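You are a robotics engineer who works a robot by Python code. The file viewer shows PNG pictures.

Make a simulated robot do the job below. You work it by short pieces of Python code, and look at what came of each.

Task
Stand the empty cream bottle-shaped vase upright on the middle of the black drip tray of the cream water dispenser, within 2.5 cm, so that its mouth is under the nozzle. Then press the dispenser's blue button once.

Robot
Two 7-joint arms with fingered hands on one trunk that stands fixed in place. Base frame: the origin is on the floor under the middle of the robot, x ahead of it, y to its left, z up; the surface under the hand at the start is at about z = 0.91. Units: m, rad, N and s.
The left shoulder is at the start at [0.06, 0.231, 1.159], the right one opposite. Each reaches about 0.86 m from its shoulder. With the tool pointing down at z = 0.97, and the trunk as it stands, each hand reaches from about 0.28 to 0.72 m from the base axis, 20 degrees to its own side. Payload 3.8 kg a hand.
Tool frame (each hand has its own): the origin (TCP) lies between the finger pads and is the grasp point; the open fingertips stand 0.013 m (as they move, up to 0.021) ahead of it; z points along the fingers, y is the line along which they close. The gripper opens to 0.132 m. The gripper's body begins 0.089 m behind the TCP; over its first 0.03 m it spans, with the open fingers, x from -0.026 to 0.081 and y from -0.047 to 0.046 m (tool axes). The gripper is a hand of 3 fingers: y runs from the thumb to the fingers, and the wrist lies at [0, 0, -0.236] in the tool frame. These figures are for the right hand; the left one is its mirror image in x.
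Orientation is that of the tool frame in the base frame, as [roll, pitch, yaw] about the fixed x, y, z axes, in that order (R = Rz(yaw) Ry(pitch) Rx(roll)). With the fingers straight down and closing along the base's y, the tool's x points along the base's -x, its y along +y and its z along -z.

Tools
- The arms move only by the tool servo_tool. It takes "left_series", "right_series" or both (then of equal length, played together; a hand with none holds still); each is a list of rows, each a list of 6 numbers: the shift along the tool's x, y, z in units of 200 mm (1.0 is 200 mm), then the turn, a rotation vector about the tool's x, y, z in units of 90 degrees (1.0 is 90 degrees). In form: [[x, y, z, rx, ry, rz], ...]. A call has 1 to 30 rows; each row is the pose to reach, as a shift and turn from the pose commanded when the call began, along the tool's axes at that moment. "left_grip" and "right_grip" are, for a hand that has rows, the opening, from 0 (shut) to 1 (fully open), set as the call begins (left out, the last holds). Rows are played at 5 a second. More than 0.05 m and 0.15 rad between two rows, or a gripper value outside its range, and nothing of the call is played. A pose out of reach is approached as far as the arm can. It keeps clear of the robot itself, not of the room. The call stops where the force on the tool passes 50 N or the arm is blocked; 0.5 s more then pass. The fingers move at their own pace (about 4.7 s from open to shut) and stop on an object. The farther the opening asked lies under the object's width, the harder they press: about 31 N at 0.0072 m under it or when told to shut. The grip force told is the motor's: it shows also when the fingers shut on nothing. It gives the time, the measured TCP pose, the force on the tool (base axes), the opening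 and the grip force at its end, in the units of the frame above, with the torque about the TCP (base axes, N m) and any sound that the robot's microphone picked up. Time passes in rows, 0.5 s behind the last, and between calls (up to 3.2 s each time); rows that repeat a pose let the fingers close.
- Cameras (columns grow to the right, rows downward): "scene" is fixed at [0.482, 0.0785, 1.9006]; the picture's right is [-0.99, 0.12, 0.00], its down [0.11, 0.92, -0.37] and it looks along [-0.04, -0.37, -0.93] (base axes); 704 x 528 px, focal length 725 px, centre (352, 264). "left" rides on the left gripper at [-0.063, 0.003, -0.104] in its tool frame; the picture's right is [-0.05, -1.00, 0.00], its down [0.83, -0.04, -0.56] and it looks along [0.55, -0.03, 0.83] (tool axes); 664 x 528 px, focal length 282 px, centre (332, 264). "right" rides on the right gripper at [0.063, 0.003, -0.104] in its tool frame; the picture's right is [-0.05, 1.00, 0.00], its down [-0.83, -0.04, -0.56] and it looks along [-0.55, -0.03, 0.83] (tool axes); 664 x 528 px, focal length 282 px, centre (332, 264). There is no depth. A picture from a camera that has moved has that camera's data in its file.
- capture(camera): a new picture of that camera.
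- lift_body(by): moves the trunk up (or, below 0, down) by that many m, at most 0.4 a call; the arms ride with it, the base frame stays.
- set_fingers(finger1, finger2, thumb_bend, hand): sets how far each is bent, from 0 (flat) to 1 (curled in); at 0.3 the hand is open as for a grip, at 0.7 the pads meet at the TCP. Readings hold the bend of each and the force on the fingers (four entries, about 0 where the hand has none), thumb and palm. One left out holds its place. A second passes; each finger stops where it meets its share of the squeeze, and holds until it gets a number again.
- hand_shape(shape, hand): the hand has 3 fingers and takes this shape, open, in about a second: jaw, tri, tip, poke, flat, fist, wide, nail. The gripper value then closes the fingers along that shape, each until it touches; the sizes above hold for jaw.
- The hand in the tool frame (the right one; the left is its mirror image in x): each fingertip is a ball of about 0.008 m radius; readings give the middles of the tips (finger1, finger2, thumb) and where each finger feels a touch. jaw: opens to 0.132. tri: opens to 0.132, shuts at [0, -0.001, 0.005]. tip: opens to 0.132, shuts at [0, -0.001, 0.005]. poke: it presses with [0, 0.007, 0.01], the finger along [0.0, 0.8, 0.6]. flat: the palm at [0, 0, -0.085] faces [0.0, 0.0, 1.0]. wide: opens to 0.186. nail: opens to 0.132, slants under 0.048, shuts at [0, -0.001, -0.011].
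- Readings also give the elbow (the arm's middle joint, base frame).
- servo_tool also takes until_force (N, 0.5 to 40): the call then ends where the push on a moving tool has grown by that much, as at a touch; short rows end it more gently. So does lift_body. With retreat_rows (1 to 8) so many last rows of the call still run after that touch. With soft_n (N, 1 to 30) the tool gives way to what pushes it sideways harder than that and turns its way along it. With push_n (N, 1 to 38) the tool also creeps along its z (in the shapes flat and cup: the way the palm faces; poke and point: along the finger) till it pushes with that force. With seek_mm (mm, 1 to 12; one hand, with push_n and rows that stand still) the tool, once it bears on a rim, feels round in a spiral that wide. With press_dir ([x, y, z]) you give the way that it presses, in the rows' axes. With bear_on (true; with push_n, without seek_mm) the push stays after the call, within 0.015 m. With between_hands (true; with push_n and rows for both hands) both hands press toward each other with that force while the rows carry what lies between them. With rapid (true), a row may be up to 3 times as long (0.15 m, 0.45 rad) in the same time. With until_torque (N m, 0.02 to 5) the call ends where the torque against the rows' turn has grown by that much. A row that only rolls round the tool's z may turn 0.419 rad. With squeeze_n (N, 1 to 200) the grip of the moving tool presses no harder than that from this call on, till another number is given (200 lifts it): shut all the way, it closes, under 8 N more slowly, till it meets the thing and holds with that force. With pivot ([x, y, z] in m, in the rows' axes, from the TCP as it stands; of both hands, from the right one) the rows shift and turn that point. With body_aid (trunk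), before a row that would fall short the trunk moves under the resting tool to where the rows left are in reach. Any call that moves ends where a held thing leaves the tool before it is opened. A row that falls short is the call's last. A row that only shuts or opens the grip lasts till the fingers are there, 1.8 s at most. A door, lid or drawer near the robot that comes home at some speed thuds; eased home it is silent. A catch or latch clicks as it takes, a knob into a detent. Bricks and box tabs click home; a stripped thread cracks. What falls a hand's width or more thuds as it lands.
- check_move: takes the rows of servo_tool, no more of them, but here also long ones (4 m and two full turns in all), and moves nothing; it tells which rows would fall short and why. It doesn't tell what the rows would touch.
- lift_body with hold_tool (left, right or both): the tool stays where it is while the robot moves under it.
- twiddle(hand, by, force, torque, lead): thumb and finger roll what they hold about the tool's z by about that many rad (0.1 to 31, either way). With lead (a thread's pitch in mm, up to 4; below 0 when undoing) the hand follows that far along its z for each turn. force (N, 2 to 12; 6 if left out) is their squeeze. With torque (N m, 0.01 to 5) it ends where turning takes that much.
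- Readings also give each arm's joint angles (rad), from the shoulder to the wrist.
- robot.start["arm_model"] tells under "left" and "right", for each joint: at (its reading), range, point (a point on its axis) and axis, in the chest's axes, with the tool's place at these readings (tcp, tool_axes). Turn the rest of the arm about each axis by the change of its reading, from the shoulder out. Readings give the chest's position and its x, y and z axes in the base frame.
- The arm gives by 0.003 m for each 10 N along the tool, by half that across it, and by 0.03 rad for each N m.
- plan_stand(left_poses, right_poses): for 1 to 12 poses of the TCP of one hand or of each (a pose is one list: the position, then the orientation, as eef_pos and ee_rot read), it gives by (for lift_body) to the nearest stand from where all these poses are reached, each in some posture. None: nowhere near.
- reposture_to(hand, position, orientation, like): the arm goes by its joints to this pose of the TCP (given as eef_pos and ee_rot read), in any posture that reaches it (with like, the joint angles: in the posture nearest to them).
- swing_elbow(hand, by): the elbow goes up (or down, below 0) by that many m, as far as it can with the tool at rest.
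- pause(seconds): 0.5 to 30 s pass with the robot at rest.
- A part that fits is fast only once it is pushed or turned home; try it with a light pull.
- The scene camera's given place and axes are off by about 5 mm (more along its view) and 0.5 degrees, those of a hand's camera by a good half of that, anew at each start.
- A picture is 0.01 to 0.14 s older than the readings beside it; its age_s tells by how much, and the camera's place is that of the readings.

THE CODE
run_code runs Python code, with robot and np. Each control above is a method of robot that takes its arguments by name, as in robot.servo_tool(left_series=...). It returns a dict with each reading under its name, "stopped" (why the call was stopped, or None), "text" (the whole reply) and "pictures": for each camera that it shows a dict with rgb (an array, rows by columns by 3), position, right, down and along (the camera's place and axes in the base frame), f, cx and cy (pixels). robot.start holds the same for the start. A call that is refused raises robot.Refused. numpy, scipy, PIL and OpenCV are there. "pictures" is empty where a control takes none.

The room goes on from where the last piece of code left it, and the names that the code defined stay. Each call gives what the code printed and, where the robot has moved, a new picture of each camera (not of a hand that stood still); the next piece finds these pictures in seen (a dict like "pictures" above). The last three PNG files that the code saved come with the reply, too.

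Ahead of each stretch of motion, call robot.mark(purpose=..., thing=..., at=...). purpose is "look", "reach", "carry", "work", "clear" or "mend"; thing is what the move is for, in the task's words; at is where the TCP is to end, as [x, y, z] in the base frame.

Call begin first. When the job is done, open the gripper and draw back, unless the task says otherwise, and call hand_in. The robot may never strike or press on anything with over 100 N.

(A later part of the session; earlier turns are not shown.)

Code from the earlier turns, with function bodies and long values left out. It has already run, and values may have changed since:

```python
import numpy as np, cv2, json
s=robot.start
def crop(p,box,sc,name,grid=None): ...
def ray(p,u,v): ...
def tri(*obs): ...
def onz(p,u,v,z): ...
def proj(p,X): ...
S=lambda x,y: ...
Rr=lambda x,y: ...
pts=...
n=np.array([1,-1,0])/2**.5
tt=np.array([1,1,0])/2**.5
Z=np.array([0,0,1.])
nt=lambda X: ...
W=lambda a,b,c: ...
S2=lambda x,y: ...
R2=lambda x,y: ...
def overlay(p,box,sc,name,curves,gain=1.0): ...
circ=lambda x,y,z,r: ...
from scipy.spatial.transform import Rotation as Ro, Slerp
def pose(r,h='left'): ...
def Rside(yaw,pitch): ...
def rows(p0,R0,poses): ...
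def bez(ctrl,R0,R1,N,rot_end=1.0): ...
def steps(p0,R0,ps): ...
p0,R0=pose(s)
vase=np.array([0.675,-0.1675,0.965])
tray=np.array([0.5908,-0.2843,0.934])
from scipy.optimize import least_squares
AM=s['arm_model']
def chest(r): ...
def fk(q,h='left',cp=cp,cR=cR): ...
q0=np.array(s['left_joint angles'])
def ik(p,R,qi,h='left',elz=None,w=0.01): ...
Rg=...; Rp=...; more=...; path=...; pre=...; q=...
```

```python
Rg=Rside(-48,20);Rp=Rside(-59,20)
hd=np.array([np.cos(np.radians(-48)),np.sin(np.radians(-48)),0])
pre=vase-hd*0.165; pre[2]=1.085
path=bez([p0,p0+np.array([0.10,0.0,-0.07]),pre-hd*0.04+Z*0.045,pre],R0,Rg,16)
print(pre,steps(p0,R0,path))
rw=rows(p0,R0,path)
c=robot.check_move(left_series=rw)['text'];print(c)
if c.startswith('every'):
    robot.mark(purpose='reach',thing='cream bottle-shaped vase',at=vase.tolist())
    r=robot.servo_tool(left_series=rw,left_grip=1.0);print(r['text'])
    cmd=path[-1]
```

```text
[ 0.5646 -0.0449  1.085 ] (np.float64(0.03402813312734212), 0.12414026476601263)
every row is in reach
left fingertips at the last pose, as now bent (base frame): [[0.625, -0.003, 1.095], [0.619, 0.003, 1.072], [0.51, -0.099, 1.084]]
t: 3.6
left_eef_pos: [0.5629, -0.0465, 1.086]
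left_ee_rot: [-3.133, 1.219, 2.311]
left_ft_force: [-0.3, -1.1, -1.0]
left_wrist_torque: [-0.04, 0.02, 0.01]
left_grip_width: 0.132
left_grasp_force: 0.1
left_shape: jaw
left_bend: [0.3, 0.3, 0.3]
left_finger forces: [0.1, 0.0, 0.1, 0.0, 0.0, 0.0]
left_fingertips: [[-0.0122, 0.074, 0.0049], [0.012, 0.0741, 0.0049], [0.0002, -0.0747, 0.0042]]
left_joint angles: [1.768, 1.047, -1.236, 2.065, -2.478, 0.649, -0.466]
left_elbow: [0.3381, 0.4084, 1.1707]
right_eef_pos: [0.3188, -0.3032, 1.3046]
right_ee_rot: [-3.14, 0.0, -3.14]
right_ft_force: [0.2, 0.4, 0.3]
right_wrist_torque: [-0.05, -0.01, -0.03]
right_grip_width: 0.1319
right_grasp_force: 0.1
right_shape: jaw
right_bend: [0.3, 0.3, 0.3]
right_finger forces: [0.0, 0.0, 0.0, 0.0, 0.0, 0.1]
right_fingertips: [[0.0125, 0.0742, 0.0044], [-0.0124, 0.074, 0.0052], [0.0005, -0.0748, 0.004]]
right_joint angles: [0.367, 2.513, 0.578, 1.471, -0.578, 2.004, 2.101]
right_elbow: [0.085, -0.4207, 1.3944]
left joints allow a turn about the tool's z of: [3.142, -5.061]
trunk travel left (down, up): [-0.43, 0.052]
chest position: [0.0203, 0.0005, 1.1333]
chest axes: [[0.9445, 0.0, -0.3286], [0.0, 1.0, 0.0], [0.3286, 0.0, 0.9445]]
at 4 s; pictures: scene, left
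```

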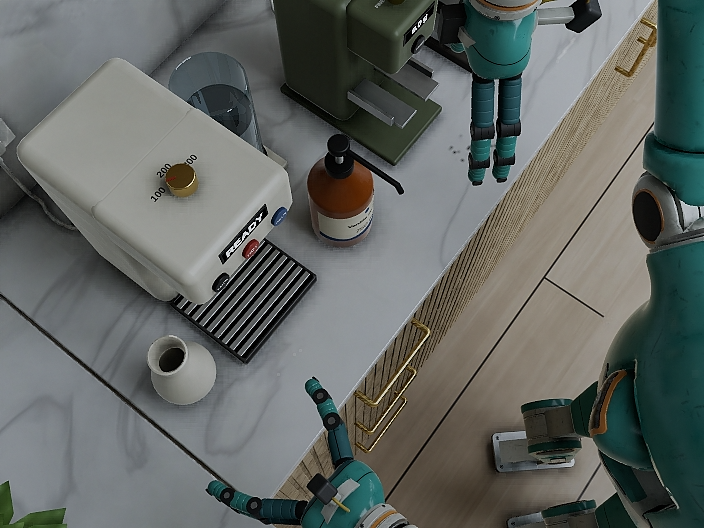

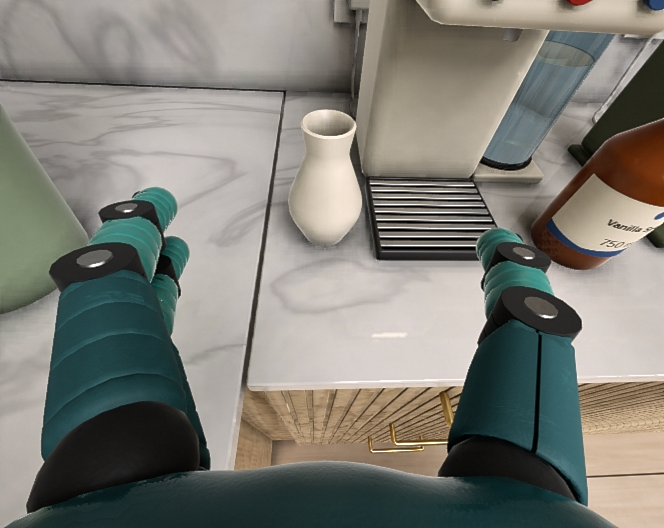

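```python
P1=dict(seen);L1=P1['left']
prof=[(0.912,0.024),(0.965,0.0425),(1.03,0.019),(1.0555,0.024)]
cs=[circ(0.675,-0.1675,z,r_) for z,r_ in prof]
trayc=[W(0.551,0.138,0.934),W(0.551,0.295,0.934),W(0.686,0.295,0.934),W(0.686,0.138,0.934)]
overlay(L1,(270,90,390,260),6,'a.png',cs)
overlay(L1,(350,0,664,280),4,'b.png',[trayc,circ(tray[0],tray[1],1.115,0.008)])
print(proj(P1['scene'],np.array([pose(r)[0]+pose(r)[1]@np.array(f) for f in r['left_fingertips']])))
crop(P1['scene'],(190,360,400,528),5,'c.png')
```

```text
[[210.298  488.4883]
 [219.4584 495.4979]
 [308.5698 389.0988]]
at 4 s; pictures: a.png, b.png, c.png
```

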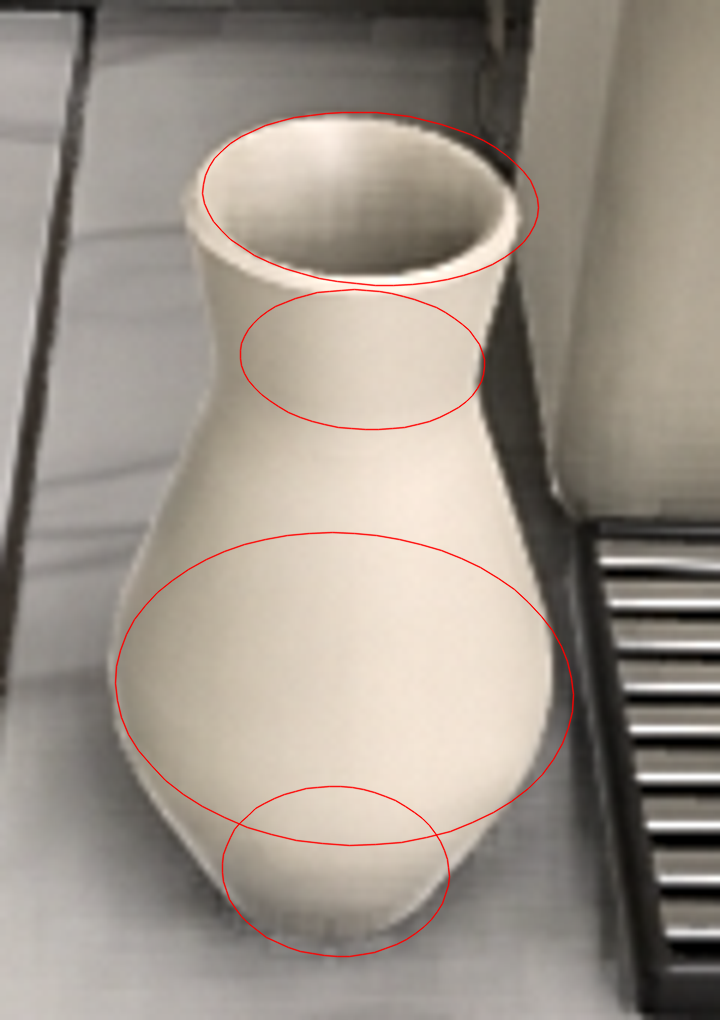

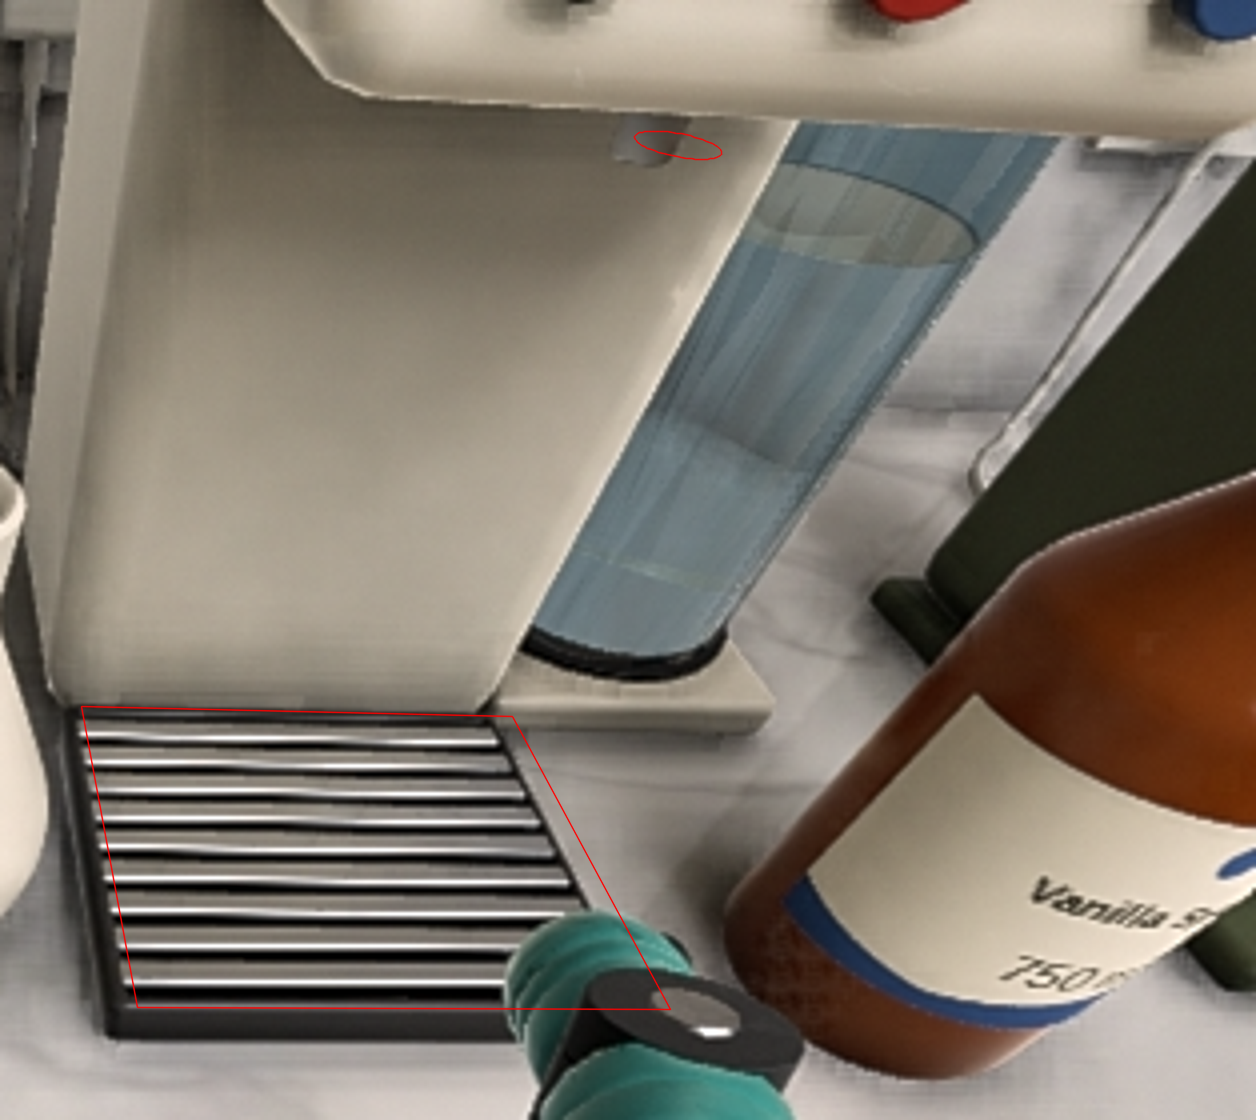

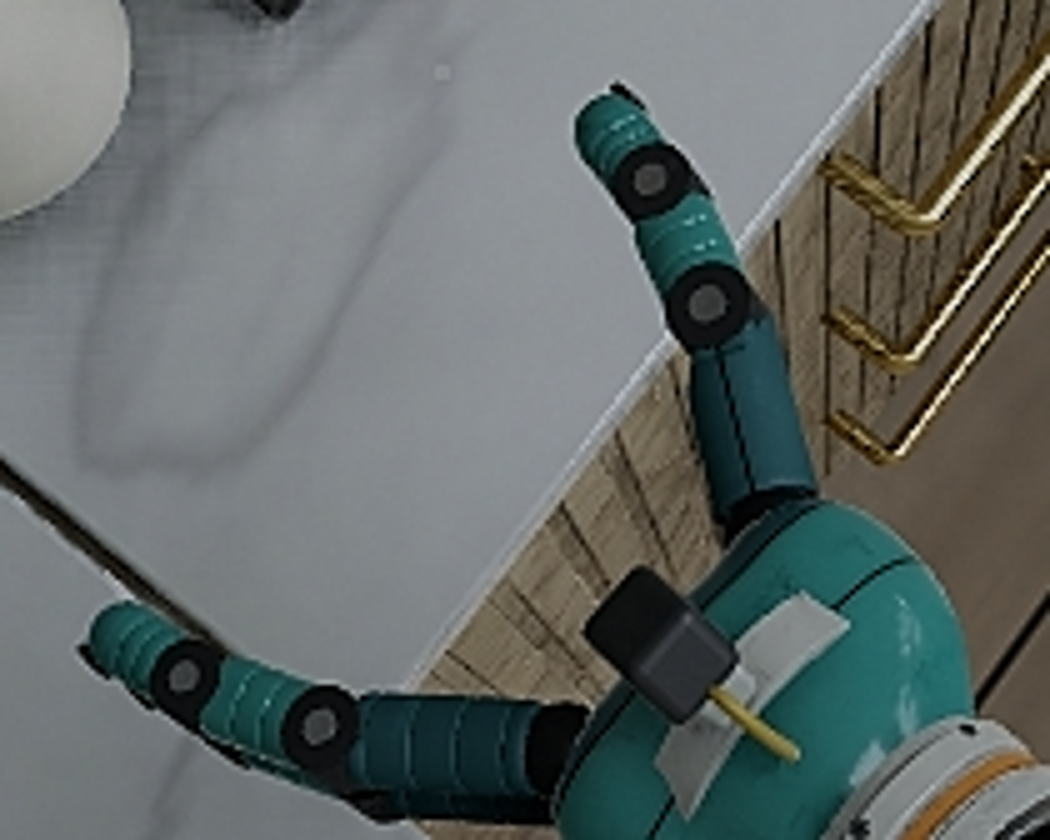

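```python
La=lambda x,y:(L1,270+x/6,90+y/6); Lb=lambda x,y:(L1,350+x/4,y/4)
OBS={k:[('scene',)+S(*a),('right',)+Rr(*b)] for k,(a,b) in pts.items()}
OBS['mouth'].append(('left',)+La(352,203))
OBS['trayFL'].append(('left',)+Lb(108,1008))
OBS['trayBL'].append(('left',)+Lb(66,708))
OBS['trayBR']=[('right',)+Rr(145,352),('left',)+Lb(494,714)]
KN=[(pose(r)[0]+pose(r)[1]@np.array(r['left_fingertips'][0]),('scene',P1['scene'],214.6,486.6)),(pose(r)[0]+pose(r)[1]@np.array(r['left_fingertips'][2]),('scene',P1['scene'],311.6,385))]
names=['scene','right','left']
def corr(p,c):
    B=np.stack([p['right'],p['down'],p['along']],1);B2=B@Ro.from_rotvec(c[3:]).as_matrix()
    q=dict(p);q.update(position=p['position']+B@c[:3],right=B2[:,0],down=B2[:,1],along=B2[:,2]);return q
def BA():
    ks=list(OBS);X0=np.array([tri(*[o[1:] for o in OBS[k]])[0] for k in ks])
    sig=np.array([[.004,.004,.007,.007,.007,.007],[.002,.002,.003,.004,.004,.004],[.002,.002,.003,.004,.004,.004]])
    def f(x):
        C=x[:18].reshape(3,6);X=x[18:].reshape(-1,3);e=[(C/sig).ravel()]
        for k,Xk in zip(ks,X):
            for nm,p,u,v in OBS[k]:e.append((proj(corr(p,C[names.index(nm)]),Xk)-[u,v])/0.8)
        for Xk,(nm,p,u,v) in KN:e.append((proj(corr(p,C[names.index(nm)]),Xk)-[u,v])/1.0)
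        return np.concatenate(e)
    o=least_squares(f,np.r_[np.zeros(18),X0.ravel()])
    print('rms',np.sqrt(np.mean(o.fun**2)))
    return dict(zip(names,o.x[:18].reshape(3,6))),dict(zip(ks,o.x[18:].reshape(-1,3)))
C,X=BA();print(C)
for k in X:print(k,X[k],nt(X[k]))
tc=np.mean([X['tray'+k] for k in('FR','FL','BL','BR')],0);print('tray',tc,nt(tc))
L1c=corr(L1,C['left'])
o,d=ray(L1c,350+640/4,156/4)
for tv in (0.217,0.22,0.223):print('nozzle',nt(o+d*(tv-o@tt)/(d@tt)))
o,d=ray(L1c,*Lb(110,1040)[1:]);print('tray bottom',nt(o+d*(X['trayFL']@n-o@n)/(d@n)))
# vase profile from the silhouette
sil=[(186,210),(200,280),(213,350),(212,395),(180,460),(150,525),(120,595),(108,660),(116,730),(150,795),(195,860),(235,915),(280,935),(330,942),(390,930),(440,885),(490,830),(530,765),(552,690),(548,620),(525,540),(500,465),(479,395),(485,330),(505,265),(519,215),(480,150),(350,112),(230,145)]
poly=np.array([La(*q)[1:] for q in sil],np.float32)
for z in np.arange(0.91,1.06,0.005):
    rr=0.005
    while min(cv2.pointPolygonTest(poly,(float(a),float(b)),True) for a,b in proj(L1c,circ(X['mouth'][0],X['mouth'][1],z,rr)))>-0.5:rr+=0.0003
    print(round(z,3),round(rr,4),end=' | ')
```

```text
rms 0.4665226103507113
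{'scene': array([-0.0014, -0.0017,  0.0005, -0.0065, -0.0016,  0.0073]), 'right': array([ 0.0011, -0.0006,  0.0012, -0.0007, -0.0007, -0.0026]), 'left': array([-0.0001,  0.0016, -0.0023, -0.0018,  0.0013, -0.0014])}
trayFR [ 0.492  -0.2918  0.9238] [0.5542 0.1415 0.9238]
trayFL [ 0.6031 -0.1791  0.9266] [0.5531 0.2998 0.9266]
trayBL [ 0.6988 -0.2758  0.9293] [0.6892 0.2991 0.9293]
blue [ 0.5226 -0.2805  1.1567] [0.5679 0.1712 1.1567]
red [ 0.558  -0.2449  1.156 ] [0.5677 0.2215 1.156 ]
black [ 0.5934 -0.2095  1.156 ] [0.5677 0.2715 1.156 ]
mouth [ 0.6781 -0.1663  1.0522] [0.5971 0.3619 1.0522]
dispTR [ 0.5342 -0.2746  1.2044] [0.572  0.1836 1.2044]
dispBR [ 0.5334 -0.2743  1.182 ] [0.5711 0.1832 1.182 ]
dispTL [ 0.5874 -0.221   1.2038] [0.5716 0.259  1.2038]
dispBL [ 0.5869 -0.2207  1.181 ] [0.5711 0.2589 1.181 ]
trayBR [ 0.586  -0.3849  0.9324] [0.6865 0.1421 0.9324]
tray [ 0.5949 -0.2829  0.928 ] [0.6208 0.2206 0.928 ]
nozzle [0.6269 0.217  1.1108]
nozzle [0.6217 0.22   1.1121]
nozzle [0.6164 0.223  1.1135]
tray bottom [0.5531 0.2975 0.9119]
0.91 0.0233 | 0.915 0.0263 | 0.92 0.0281 | 0.925 0.0302 | 0.93 0.032 | 0.935 0.0341 | 0.94 0.0359 | 0.945 0.0377 | 0.95 0.0392 | 0.955 0.0407 | 0.96 0.0413 | 0.965 0.0416 | 0.97 0.0404 | 0.975 0.0395 | 0.98 0.0374 | 0.985 0.0356 | 0.99 0.0335 | 0.995 0.0314 | 1.0 0.0293 | 1.005 0.0272 | 1.01 0.0251 | 1.015 0.0227 | 1.02 0.0212 | 1.025 0.0209 | 1.03 0.0209 | 1.035 0.0218 | 1.04 0.0224 | 1.045 0.0233 | 1.05 0.0236 | 1.055 0.0185 | 1.06 0.0098 |
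at 4 s; pictures: none, as the robot has not moved
```

```python
def brief(r,h='left'):
    print('stopped',r['stopped'],'t',r['t'])
    for l in r['text'].split('\n'):
        if not l.startswith(('right_','chest axes','trunk','t:')):print(l)
vase=np.array([0.678,-0.1663,0.963]);tray=np.array([0.595,-0.283,0.928])
g=vase-Rg[:,2]*0.002
path=bez([cmd[0],cmd[0]+hd*0.04-Z*0.045,g-Rg[:,2]*0.07,g],Rg,Rg,12)
print(steps(*cmd,path))
robot.mark(purpose='reach',thing='cream bottle-shaped vase',at=g.tolist())
r=robot.servo_tool(left_series=rows(*cmd,path),left_grip=0.88);brief(r);cmd=path[-1]
```

```text
(np.float64(0.024198733754568425), 1.7219011668681516e-16)
stopped None t 6.4
left_eef_pos: [0.6772, -0.1669, 0.9642]
left_ee_rot: [3.141, 1.224, 2.302]
left_ft_force: [-0.1, 0.8, 0.3]
left_wrist_torque: [0.01, 0.0, -0.04]
left_grip_width: 0.1142
left_grasp_force: 0.1
left_shape: jaw
left_bend: [0.35, 0.35, 0.35]
left_finger forces: [0.0, 0.0, 0.1, 0.0, 0.0, 0.0]
left_fingertips: [[-0.0118, 0.066, 0.0045], [0.0118, 0.0654, 0.0057], [0.0, -0.0668, 0.0042]]
left_joint angles: [1.691, 0.504, -1.339, 1.311, -2.639, 0.382, -0.553]
left_elbow: [0.3825, 0.2572, 1.0873]
left joints allow a turn about the tool's z of: [2.793, -4.538]
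chest position: [0.0202, 0.0004, 1.1335]
at 6 s; pictures: scene, left
```

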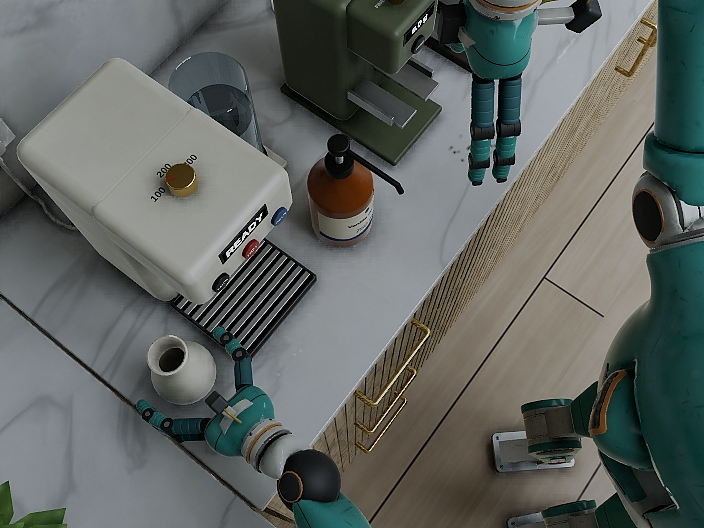

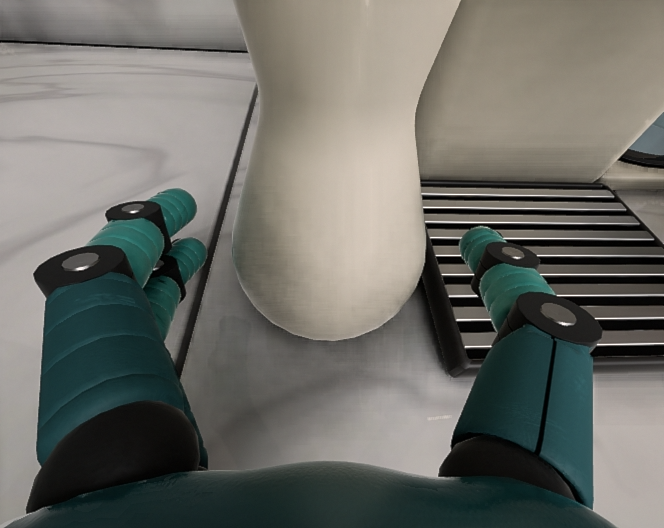

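```python
P2=dict(seen);r_open=r
prof=[(0.912,0.022),(0.955,0.040),(0.963,0.041),(1.027,0.0205),(1.052,0.0235)]
cs=[circ(vase[0],vase[1],z,r_) for z,r_ in prof]
pp,RR=pose(r);tips=[pp+RR@np.array(f) for f in r['left_fingertips']]
tcs=[circ(*t_,0.008) for t_ in tips]
overlay(corr(P2['left'],C['left']),(0,0,664,528),2,'a.png',cs+tcs+[[X['tray'+k] for k in('FR','FL','BL','BR')]])
overlay(corr(P2['scene'],C['scene']),(120,310,290,470),6,'b.png',cs+tcs,1.4)
print(RR.T@(vase-pp))
```

```text
[0.0011 0.001  0.0005]
at 6 s; pictures: a.png, b.png
```

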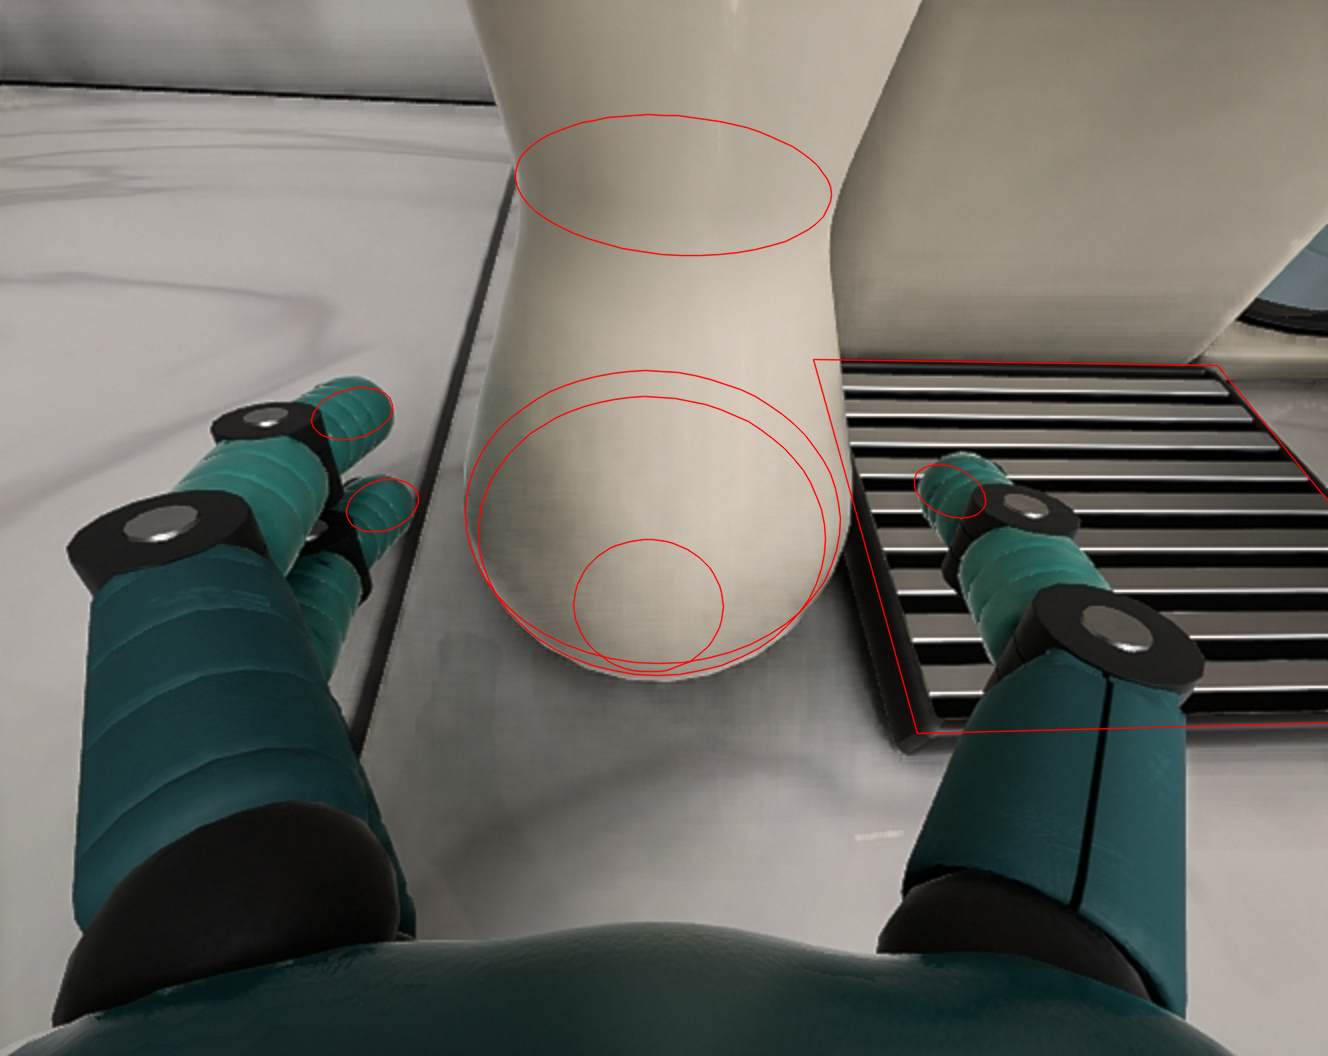

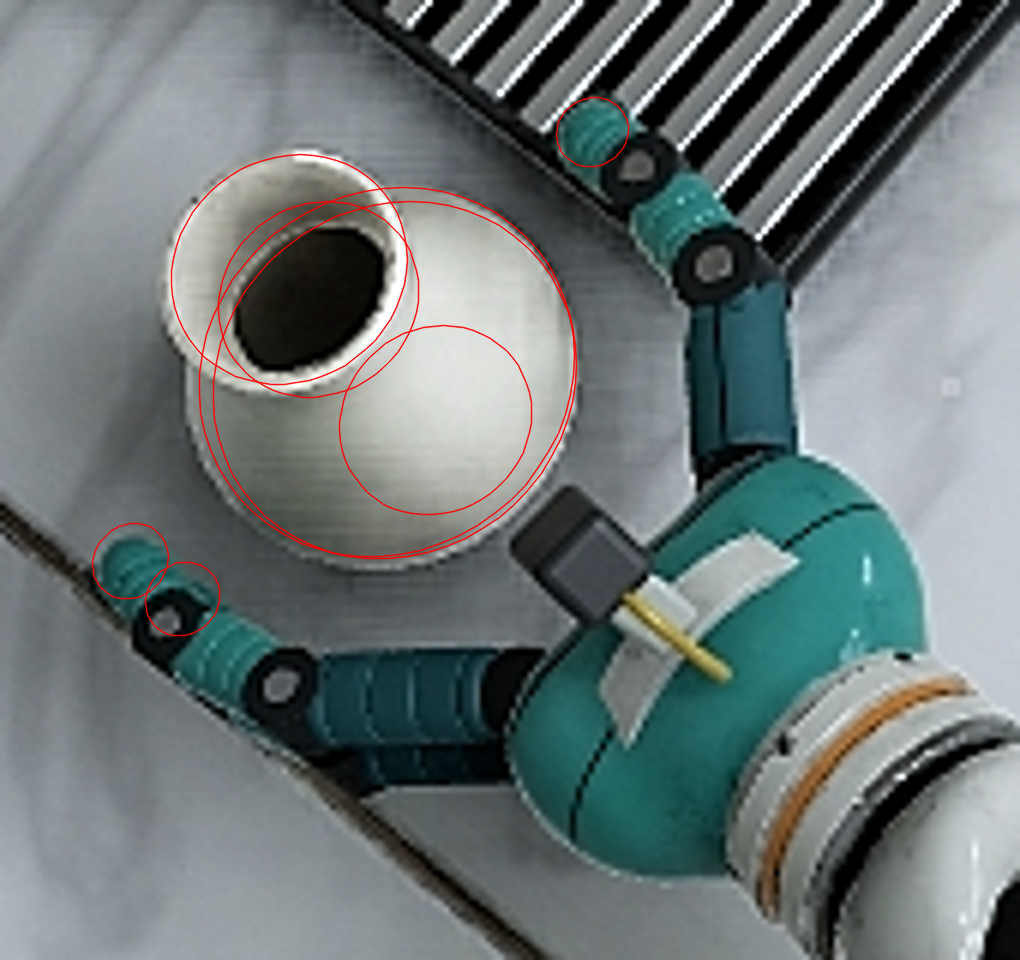

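```python
robot.mark(purpose='reach',thing='cream bottle-shaped vase',at=g.tolist())
r=robot.servo_tool(left_series=[[0]*6],left_grip=0.0,squeeze_n=20);brief(r)
```

```text
stopped None t 8.8
left_eef_pos: [0.6762, -0.1657, 0.9645]
left_ee_rot: [-3.136, 1.225, 2.307]
left_ft_force: [0.2, 0.3, 1.8]
left_mean force: [0.25, 0.27, 0.2]
left_wrist_torque: [-0.02, 0.03, -0.02]
left_grip_width: 0.0728
left_grasp_force: 19.9
left_shape: jaw
left_bend: [0.49, 0.48, 0.47]
left_finger forces: [9.6, 9.4, 0.0, 0.0, 17.9, 0.0]
left_fingertips: [[-0.0117, 0.0427, 0.0048], [0.0121, 0.0447, 0.0043], [0.0001, -0.0475, 0.0044]]
left_touch: [[-0.0101, 0.0371, 0.0051], [0.0106, 0.0391, 0.0057], [0.0019, -0.0421, 0.0041]]
left_joint angles: [1.691, 0.504, -1.339, 1.312, -2.639, 0.384, -0.552]
left_elbow: [0.3825, 0.2572, 1.0873]
left joints allow a turn about the tool's z of: [2.793, -4.538]
chest position: [0.0202, 0.0005, 1.1335]
at 9 s; pictures: scene, left
```

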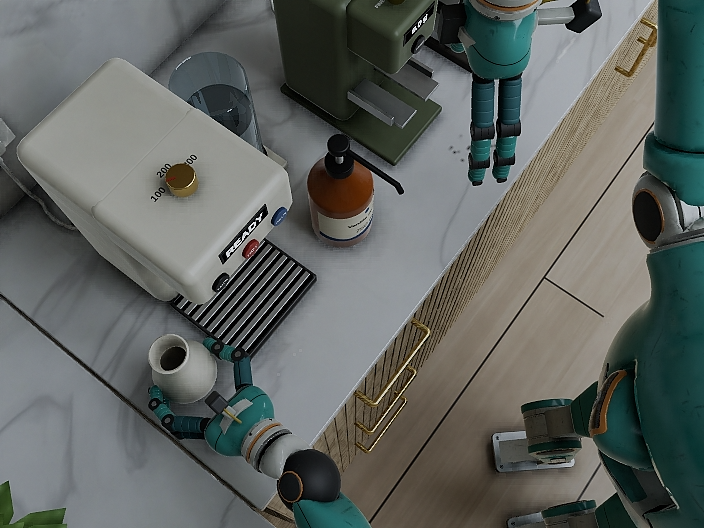

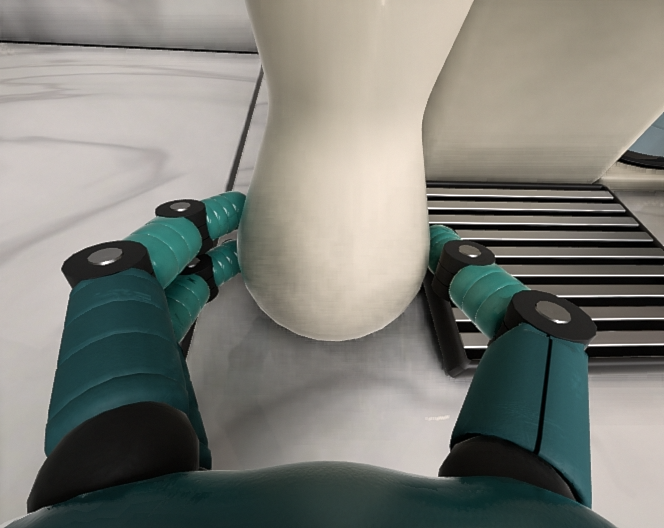

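```python
P3=dict(seen);r_grip=r
off=np.array([0,-0.001,0.002])
place=np.array([tray[0],tray[1],vase[2]+0.018])-Rp@off
above=place+Z*0.013
path=bez([g,g+Z*0.04,g+Z*0.04,above+Z*0.003-(above-g)*np.array([.3,.3,0]),above],Rg,Rp,14)
print(steps(*cmd,path),[np.round(nt(p),3).tolist() for p,_ in path])
rw=rows(*cmd,path)
c=robot.check_move(left_series=rw)['text'];print(c)
if c.startswith('every'):
    robot.mark(purpose='carry',thing='cream bottle-shaped vase',at=place.tolist())
    r=robot.servo_tool(left_series=rw);brief(r);cmd=path[-1]
```

```text
(np.float64(0.020906990122196597), 0.018750840506119887) [[0.595, 0.362, 0.968], [0.595, 0.362, 0.975], [0.595, 0.361, 0.982], [0.596, 0.358, 0.989], [0.597, 0.353, 0.994], [0.598, 0.343, 0.997], [0.601, 0.329, 0.999], [0.604, 0.31, 0.999], [0.608, 0.29, 0.999], [0.611, 0.269, 0.998], [0.614, 0.251, 0.997], [0.617, 0.237, 0.996], [0.618, 0.227, 0.995], [0.619, 0.222, 0.995]]
every row is in reach
left fingertips at the last pose, as now bent (base frame): [[0.634, -0.268, 1.005], [0.632, -0.26, 0.982], [0.555, -0.31, 0.994]]
stopped None t 12.0
left_eef_pos: [0.5942, -0.2825, 0.9937]
left_ee_rot: [-3.131, 1.22, 2.122]
left_ft_force: [0.2, -0.2, -2.6]
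left_wrist_torque: [-0.01, -0.03, -0.02]
left_grip_width: 0.0728
left_grasp_force: 19.6
left_shape: jaw
left_bend: [0.5, 0.48, 0.48]
left_finger forces: [9.1, 9.2, 0.0, 0.0, 17.0, 0.0]
left_fingertips: [[-0.0117, 0.0427, 0.0048], [0.0121, 0.0447, 0.0043], [0.0001, -0.0475, 0.0044]]
left_touch: [[-0.0107, 0.0371, 0.0049], [0.0109, 0.0397, 0.0069], [0.0023, -0.0414, 0.0041]]
left_joint angles: [1.84, 0.328, -1.4, 1.292, -2.527, 0.379, -0.571]
left_elbow: [0.3851, 0.187, 1.1145]
left joints allow a turn about the tool's z of: [2.967, -5.061]
chest position: [0.0206, -0.0002, 1.1325]
at 12 s; pictures: scene, left
```

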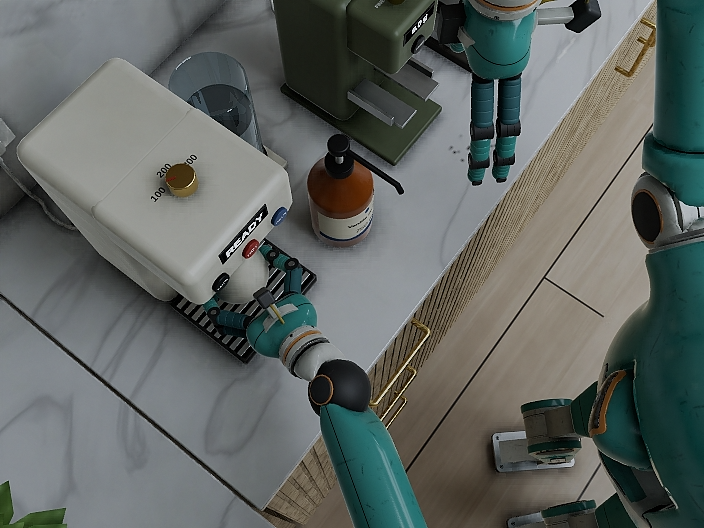

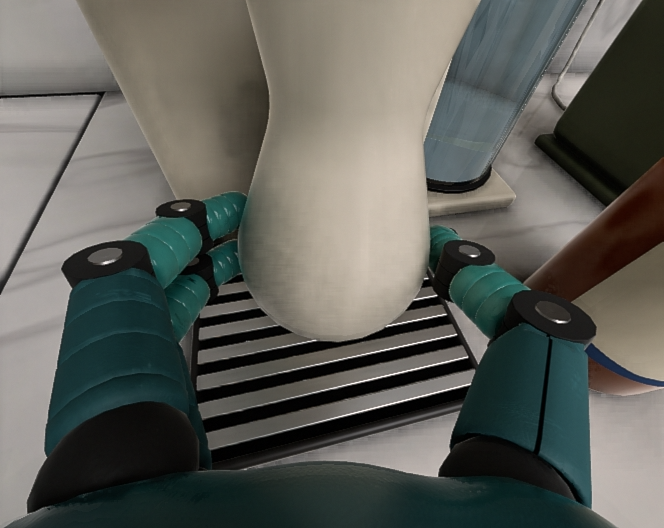

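```python
P4=dict(seen);P4['right']=robot.capture(camera='right')['pictures']['right']
pp,RR=pose(r);dz=pp[2]-0.9645
prof=[(0.910,0.022),(0.964,0.042),(1.027,0.0208),(1.052,0.024)]
cs=[circ(tray[0],tray[1],z+dz,r_) for z,r_ in prof]
tr=[[X['tray'+k] for k in('FR','FL','BL','BR')]]
overlay(corr(P4['left'],C['left']),(0,0,664,528),2,'a.png',cs+tr)
overlay(corr(P4['right'],C['right']),(290,210,420,350),7,'b.png',cs+tr)
overlay(corr(P4['scene'],C['scene']),(160,220,330,380),6,'c.png',cs+tr,1.4)
```

```text
at 12 s; pictures: a.png, b.png, c.png
```

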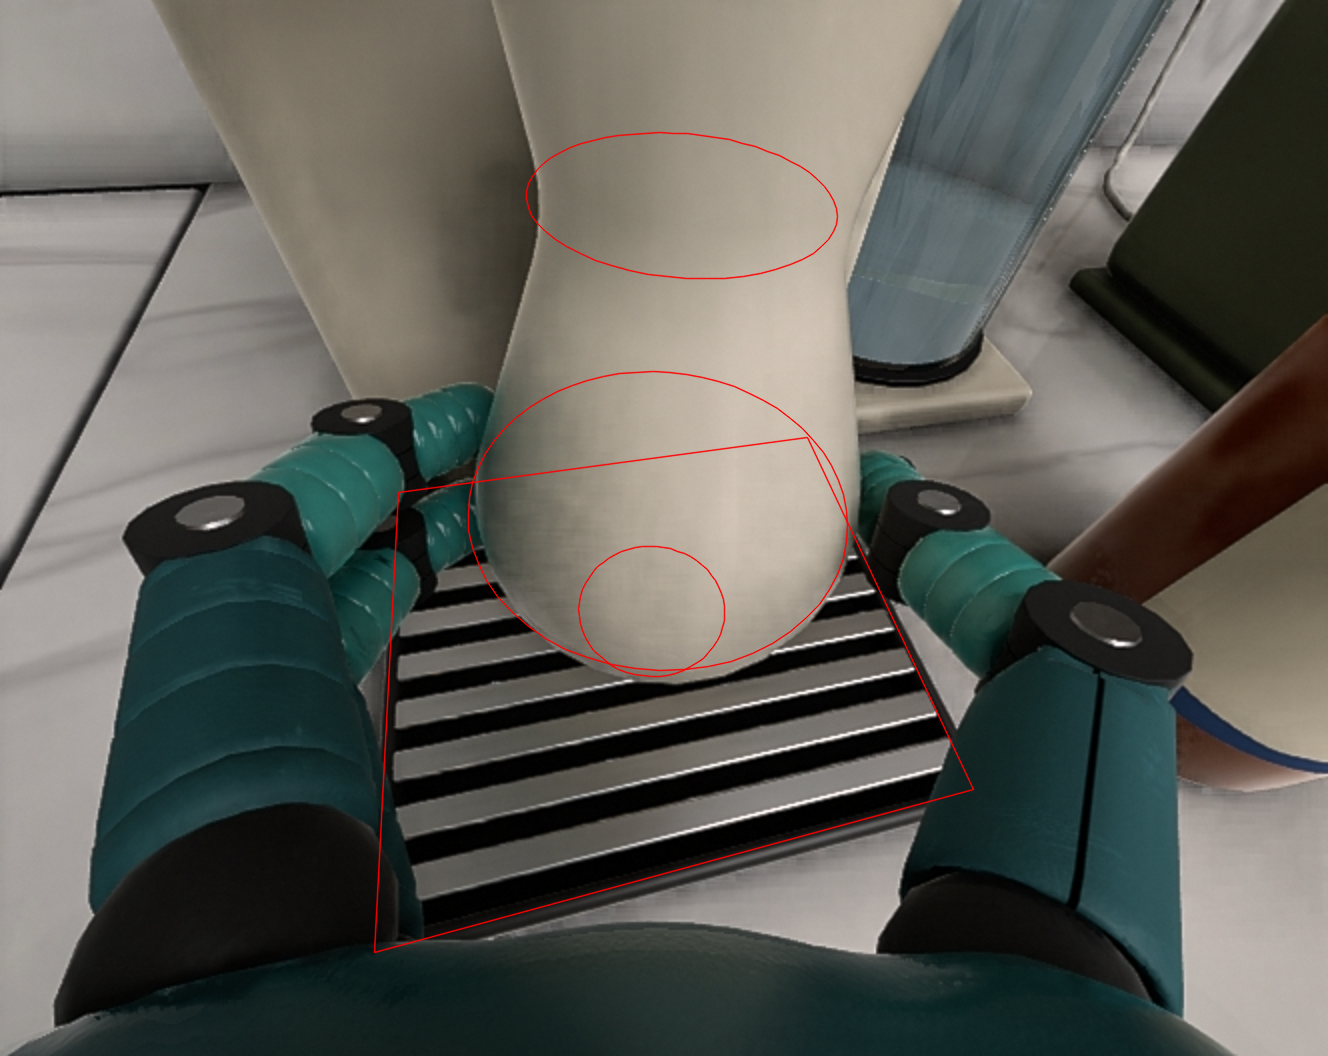

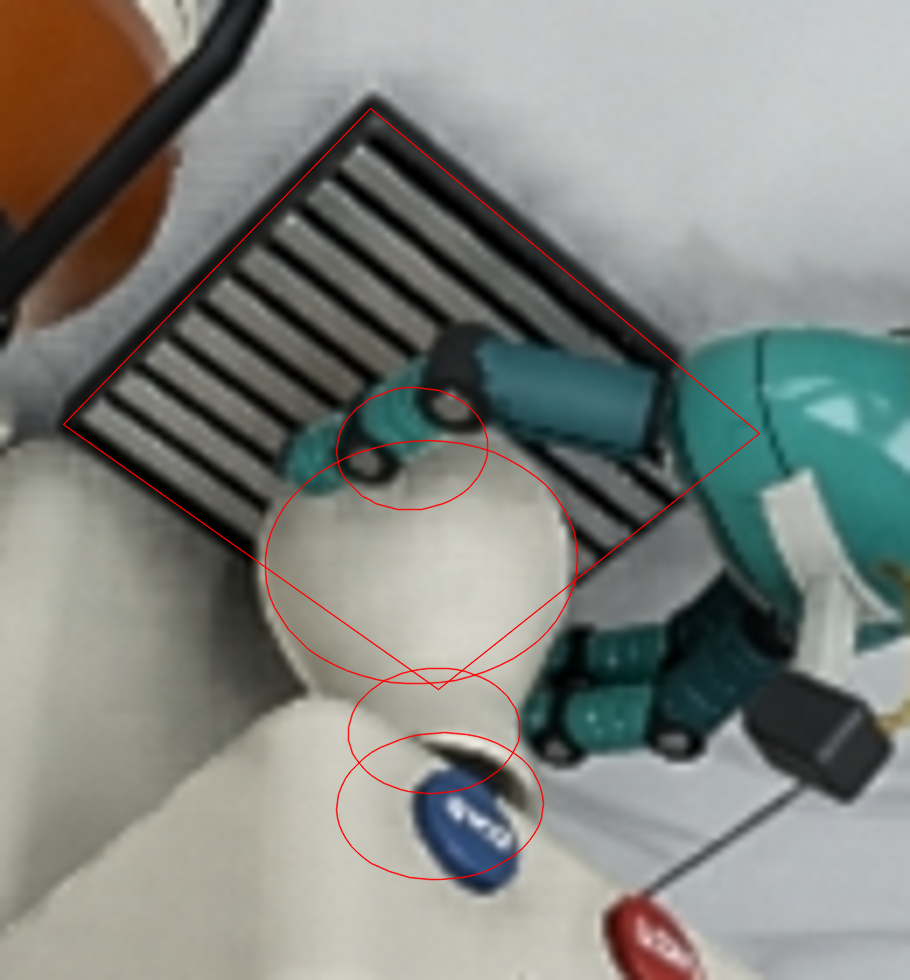

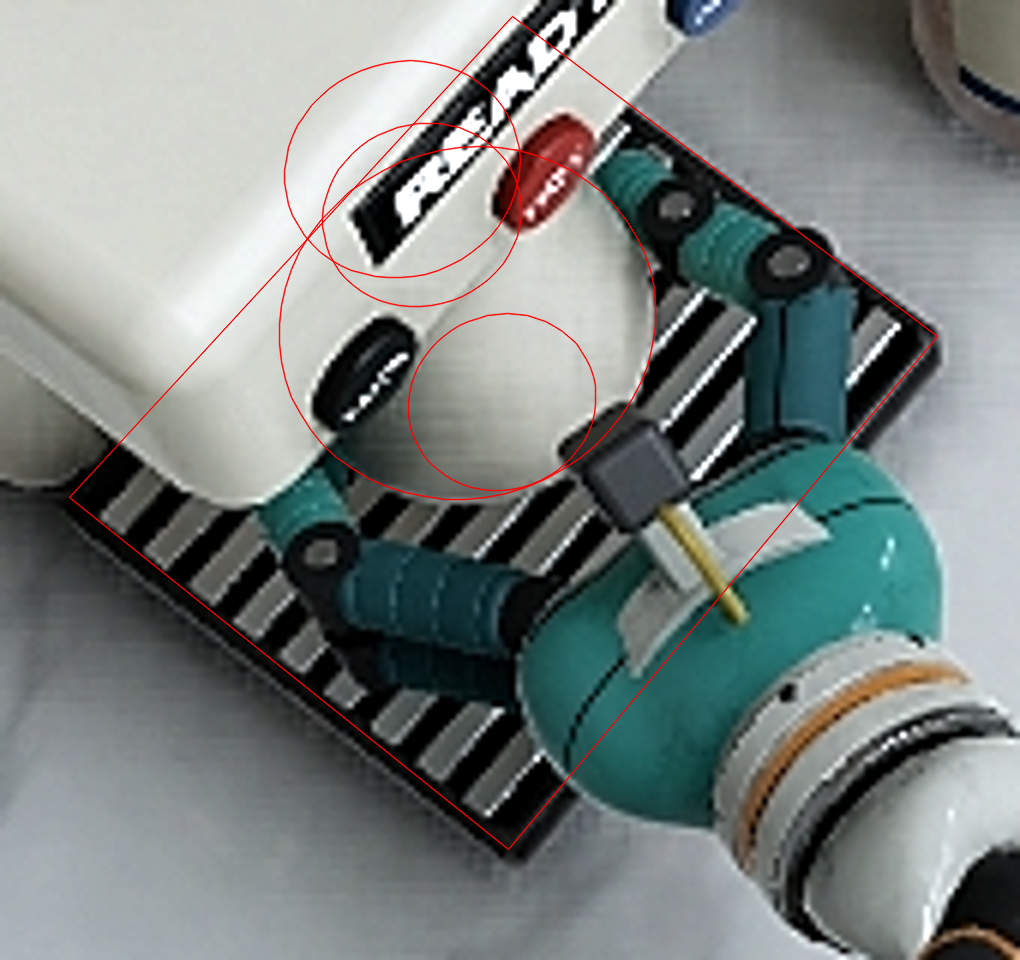

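```python
robot.mark(purpose='carry',thing='cream bottle-shaped vase',at=place.tolist())
path=[(cmd[0]-Z*d+Rp[:,1]*min(0.001,d/8),Rp) for d in (0.003,0.006,0.008,0.010,0.012,0.014,0.016,0.018)]
r=robot.servo_tool(left_series=rows(*cmd,path),until_force=4);brief(r)
```

```text
stopped stopped in row 8 (left hand): the force on the tool changed by as much as was asked; the commanded pose now lies on the row's line, as far along as the tool got t 14.0
left_eef_pos: [0.5946, -0.2817, 0.9833]
left_ee_rot: [-3.124, 1.222, 2.127]
left_ft_force: [0.8, -1.0, 0.6]
left_wrist_torque: [-0.03, 0.08, 0.01]
left_grip_width: 0.0728
left_grasp_force: 20.2
left_shape: jaw
left_bend: [0.5, 0.48, 0.48]
left_finger forces: [9.6, 9.3, 0.0, 0.0, 18.1, 0.0]
left_fingertips: [[-0.0117, 0.0427, 0.0048], [0.0121, 0.0447, 0.0043], [0.0001, -0.0475, 0.0044]]
left_touch: [[-0.0105, 0.0367, 0.0056], [0.0109, 0.0389, 0.0063], [0.0027, -0.0426, 0.0036]]
left_joint angles: [1.81, 0.318, -1.393, 1.276, -2.552, 0.368, -0.578]
left_elbow: [0.3841, 0.19, 1.1048]
left joints allow a turn about the tool's z of: [2.967, -5.061]
chest position: [0.0204, -0.0001, 1.1325]
stopped in row 8 (left hand): the force on the tool changed by as much as was asked; the commanded pose now lies on the row's line, as far along as the tool got
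at 14 s; pictures: scene, left
```

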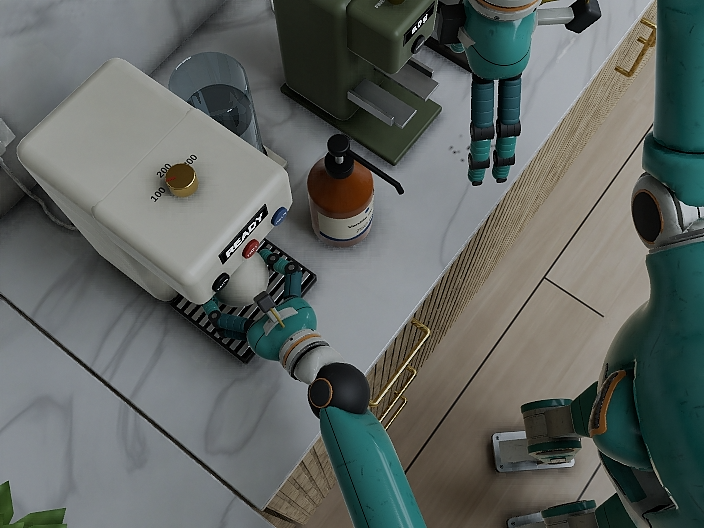

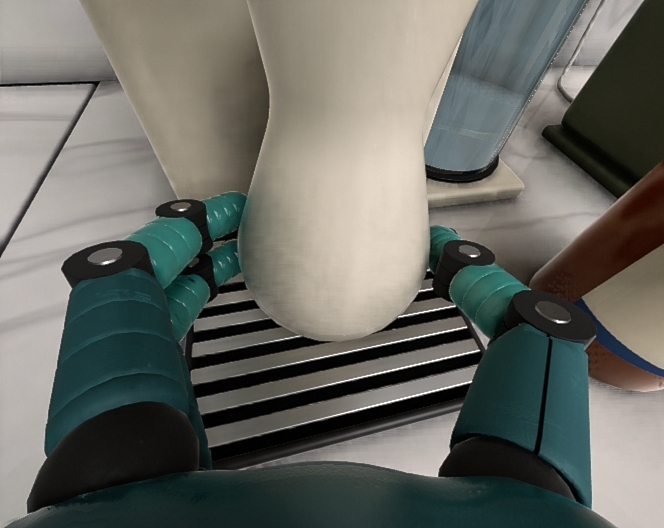

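```python
pp,RR=pose(r);cmd=(pp,Rp)
back=W(0.485,0.225,1.065)
robot.mark(purpose='clear',thing='cream bottle-shaped vase',at=back.tolist())
r=robot.servo_tool(left_series=[[0]*6],left_grip=0.86)
print(r['left_grip_width'],r['left_finger forces'],r['stopped'])
if r['left_grip_width']>0.10:
    path=bez([pp,pp-Rp[:,2]*0.06,pp-Rp[:,2]*0.12,back],Rp,Rp,10)
    print(steps(*cmd,path))
    r=robot.servo_tool(left_series=rows(*cmd,path));brief(r);cmd=path[-1]
```

```text
0.1138 [0.2, 0.0, 0.0, 0.0, 0.0, 0.0] None
(np.float64(0.022539060692677006), 0.0)
stopped None t 17.8
left_eef_pos: [0.5025, -0.1832, 1.065]
left_ee_rot: [-3.131, 1.221, 2.121]
left_ft_force: [-0.2, -0.4, 0.7]
left_wrist_torque: [0.03, 0.02, 0.0]
left_grip_width: 0.1139
left_grasp_force: 0.1
left_shape: jaw
left_bend: [0.36, 0.36, 0.36]
left_finger forces: [0.0, 0.0, 0.0, 0.0, 0.0, 0.0]
left_fingertips: [[-0.0124, 0.0654, 0.0061], [0.0122, 0.0644, 0.0059], [-0.0002, -0.0663, 0.0036]]
left_joint angles: [1.799, 0.696, -1.248, 1.965, -2.566, 0.709, -0.459]
left_elbow: [0.382, 0.3082, 1.1419]
left joints allow a turn about the tool's z of: [3.142, -4.189]
chest position: [0.0203, -0.0001, 1.1325]
at 18 s; pictures: scene, left
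```

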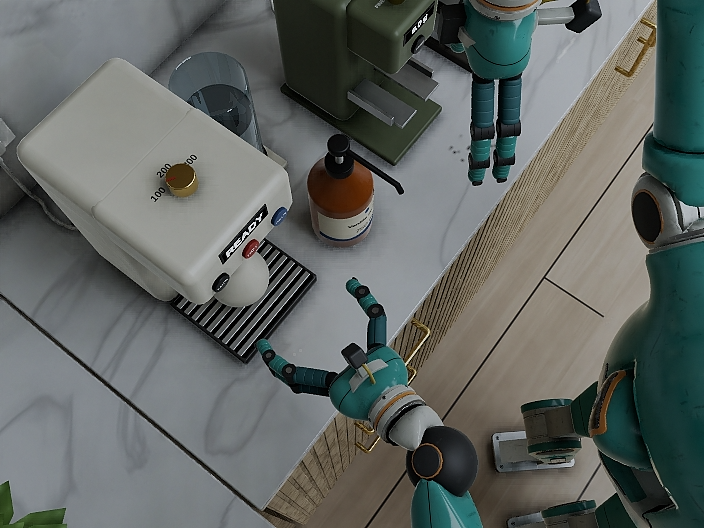

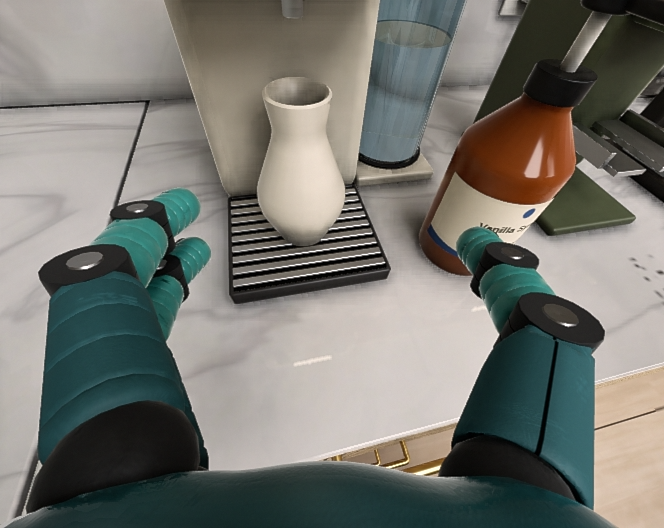

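```python
P5=dict(seen);P5['right']=robot.capture(camera='right')['pictures']['right'];r5=r
dz=0.019
cs=[circ(tray[0],tray[1],z+dz,r_) for z,r_ in prof]+[circ(tray[0],tray[1],1.112,0.006)]
L5=corr(P5['left'],C['left'])
overlay(L5,(210,0,410,310),4,'a.png',cs+tr)
overlay(corr(P5['right'],C['right']),(290,210,420,350),7,'b.png',cs+tr)
crop(P5['scene'],(200,185,310,300),9,'c.png')
print(tri((L1c,350+640/4,156/4),(L5,292.5,15)))
```

```text
(array([ 0.5949, -0.2831,  1.1121]), [np.float64(0.00023401861210051194), np.float64(0.0002340186121005593)])
at 18 s; pictures: a.png, b.png, c.png
```

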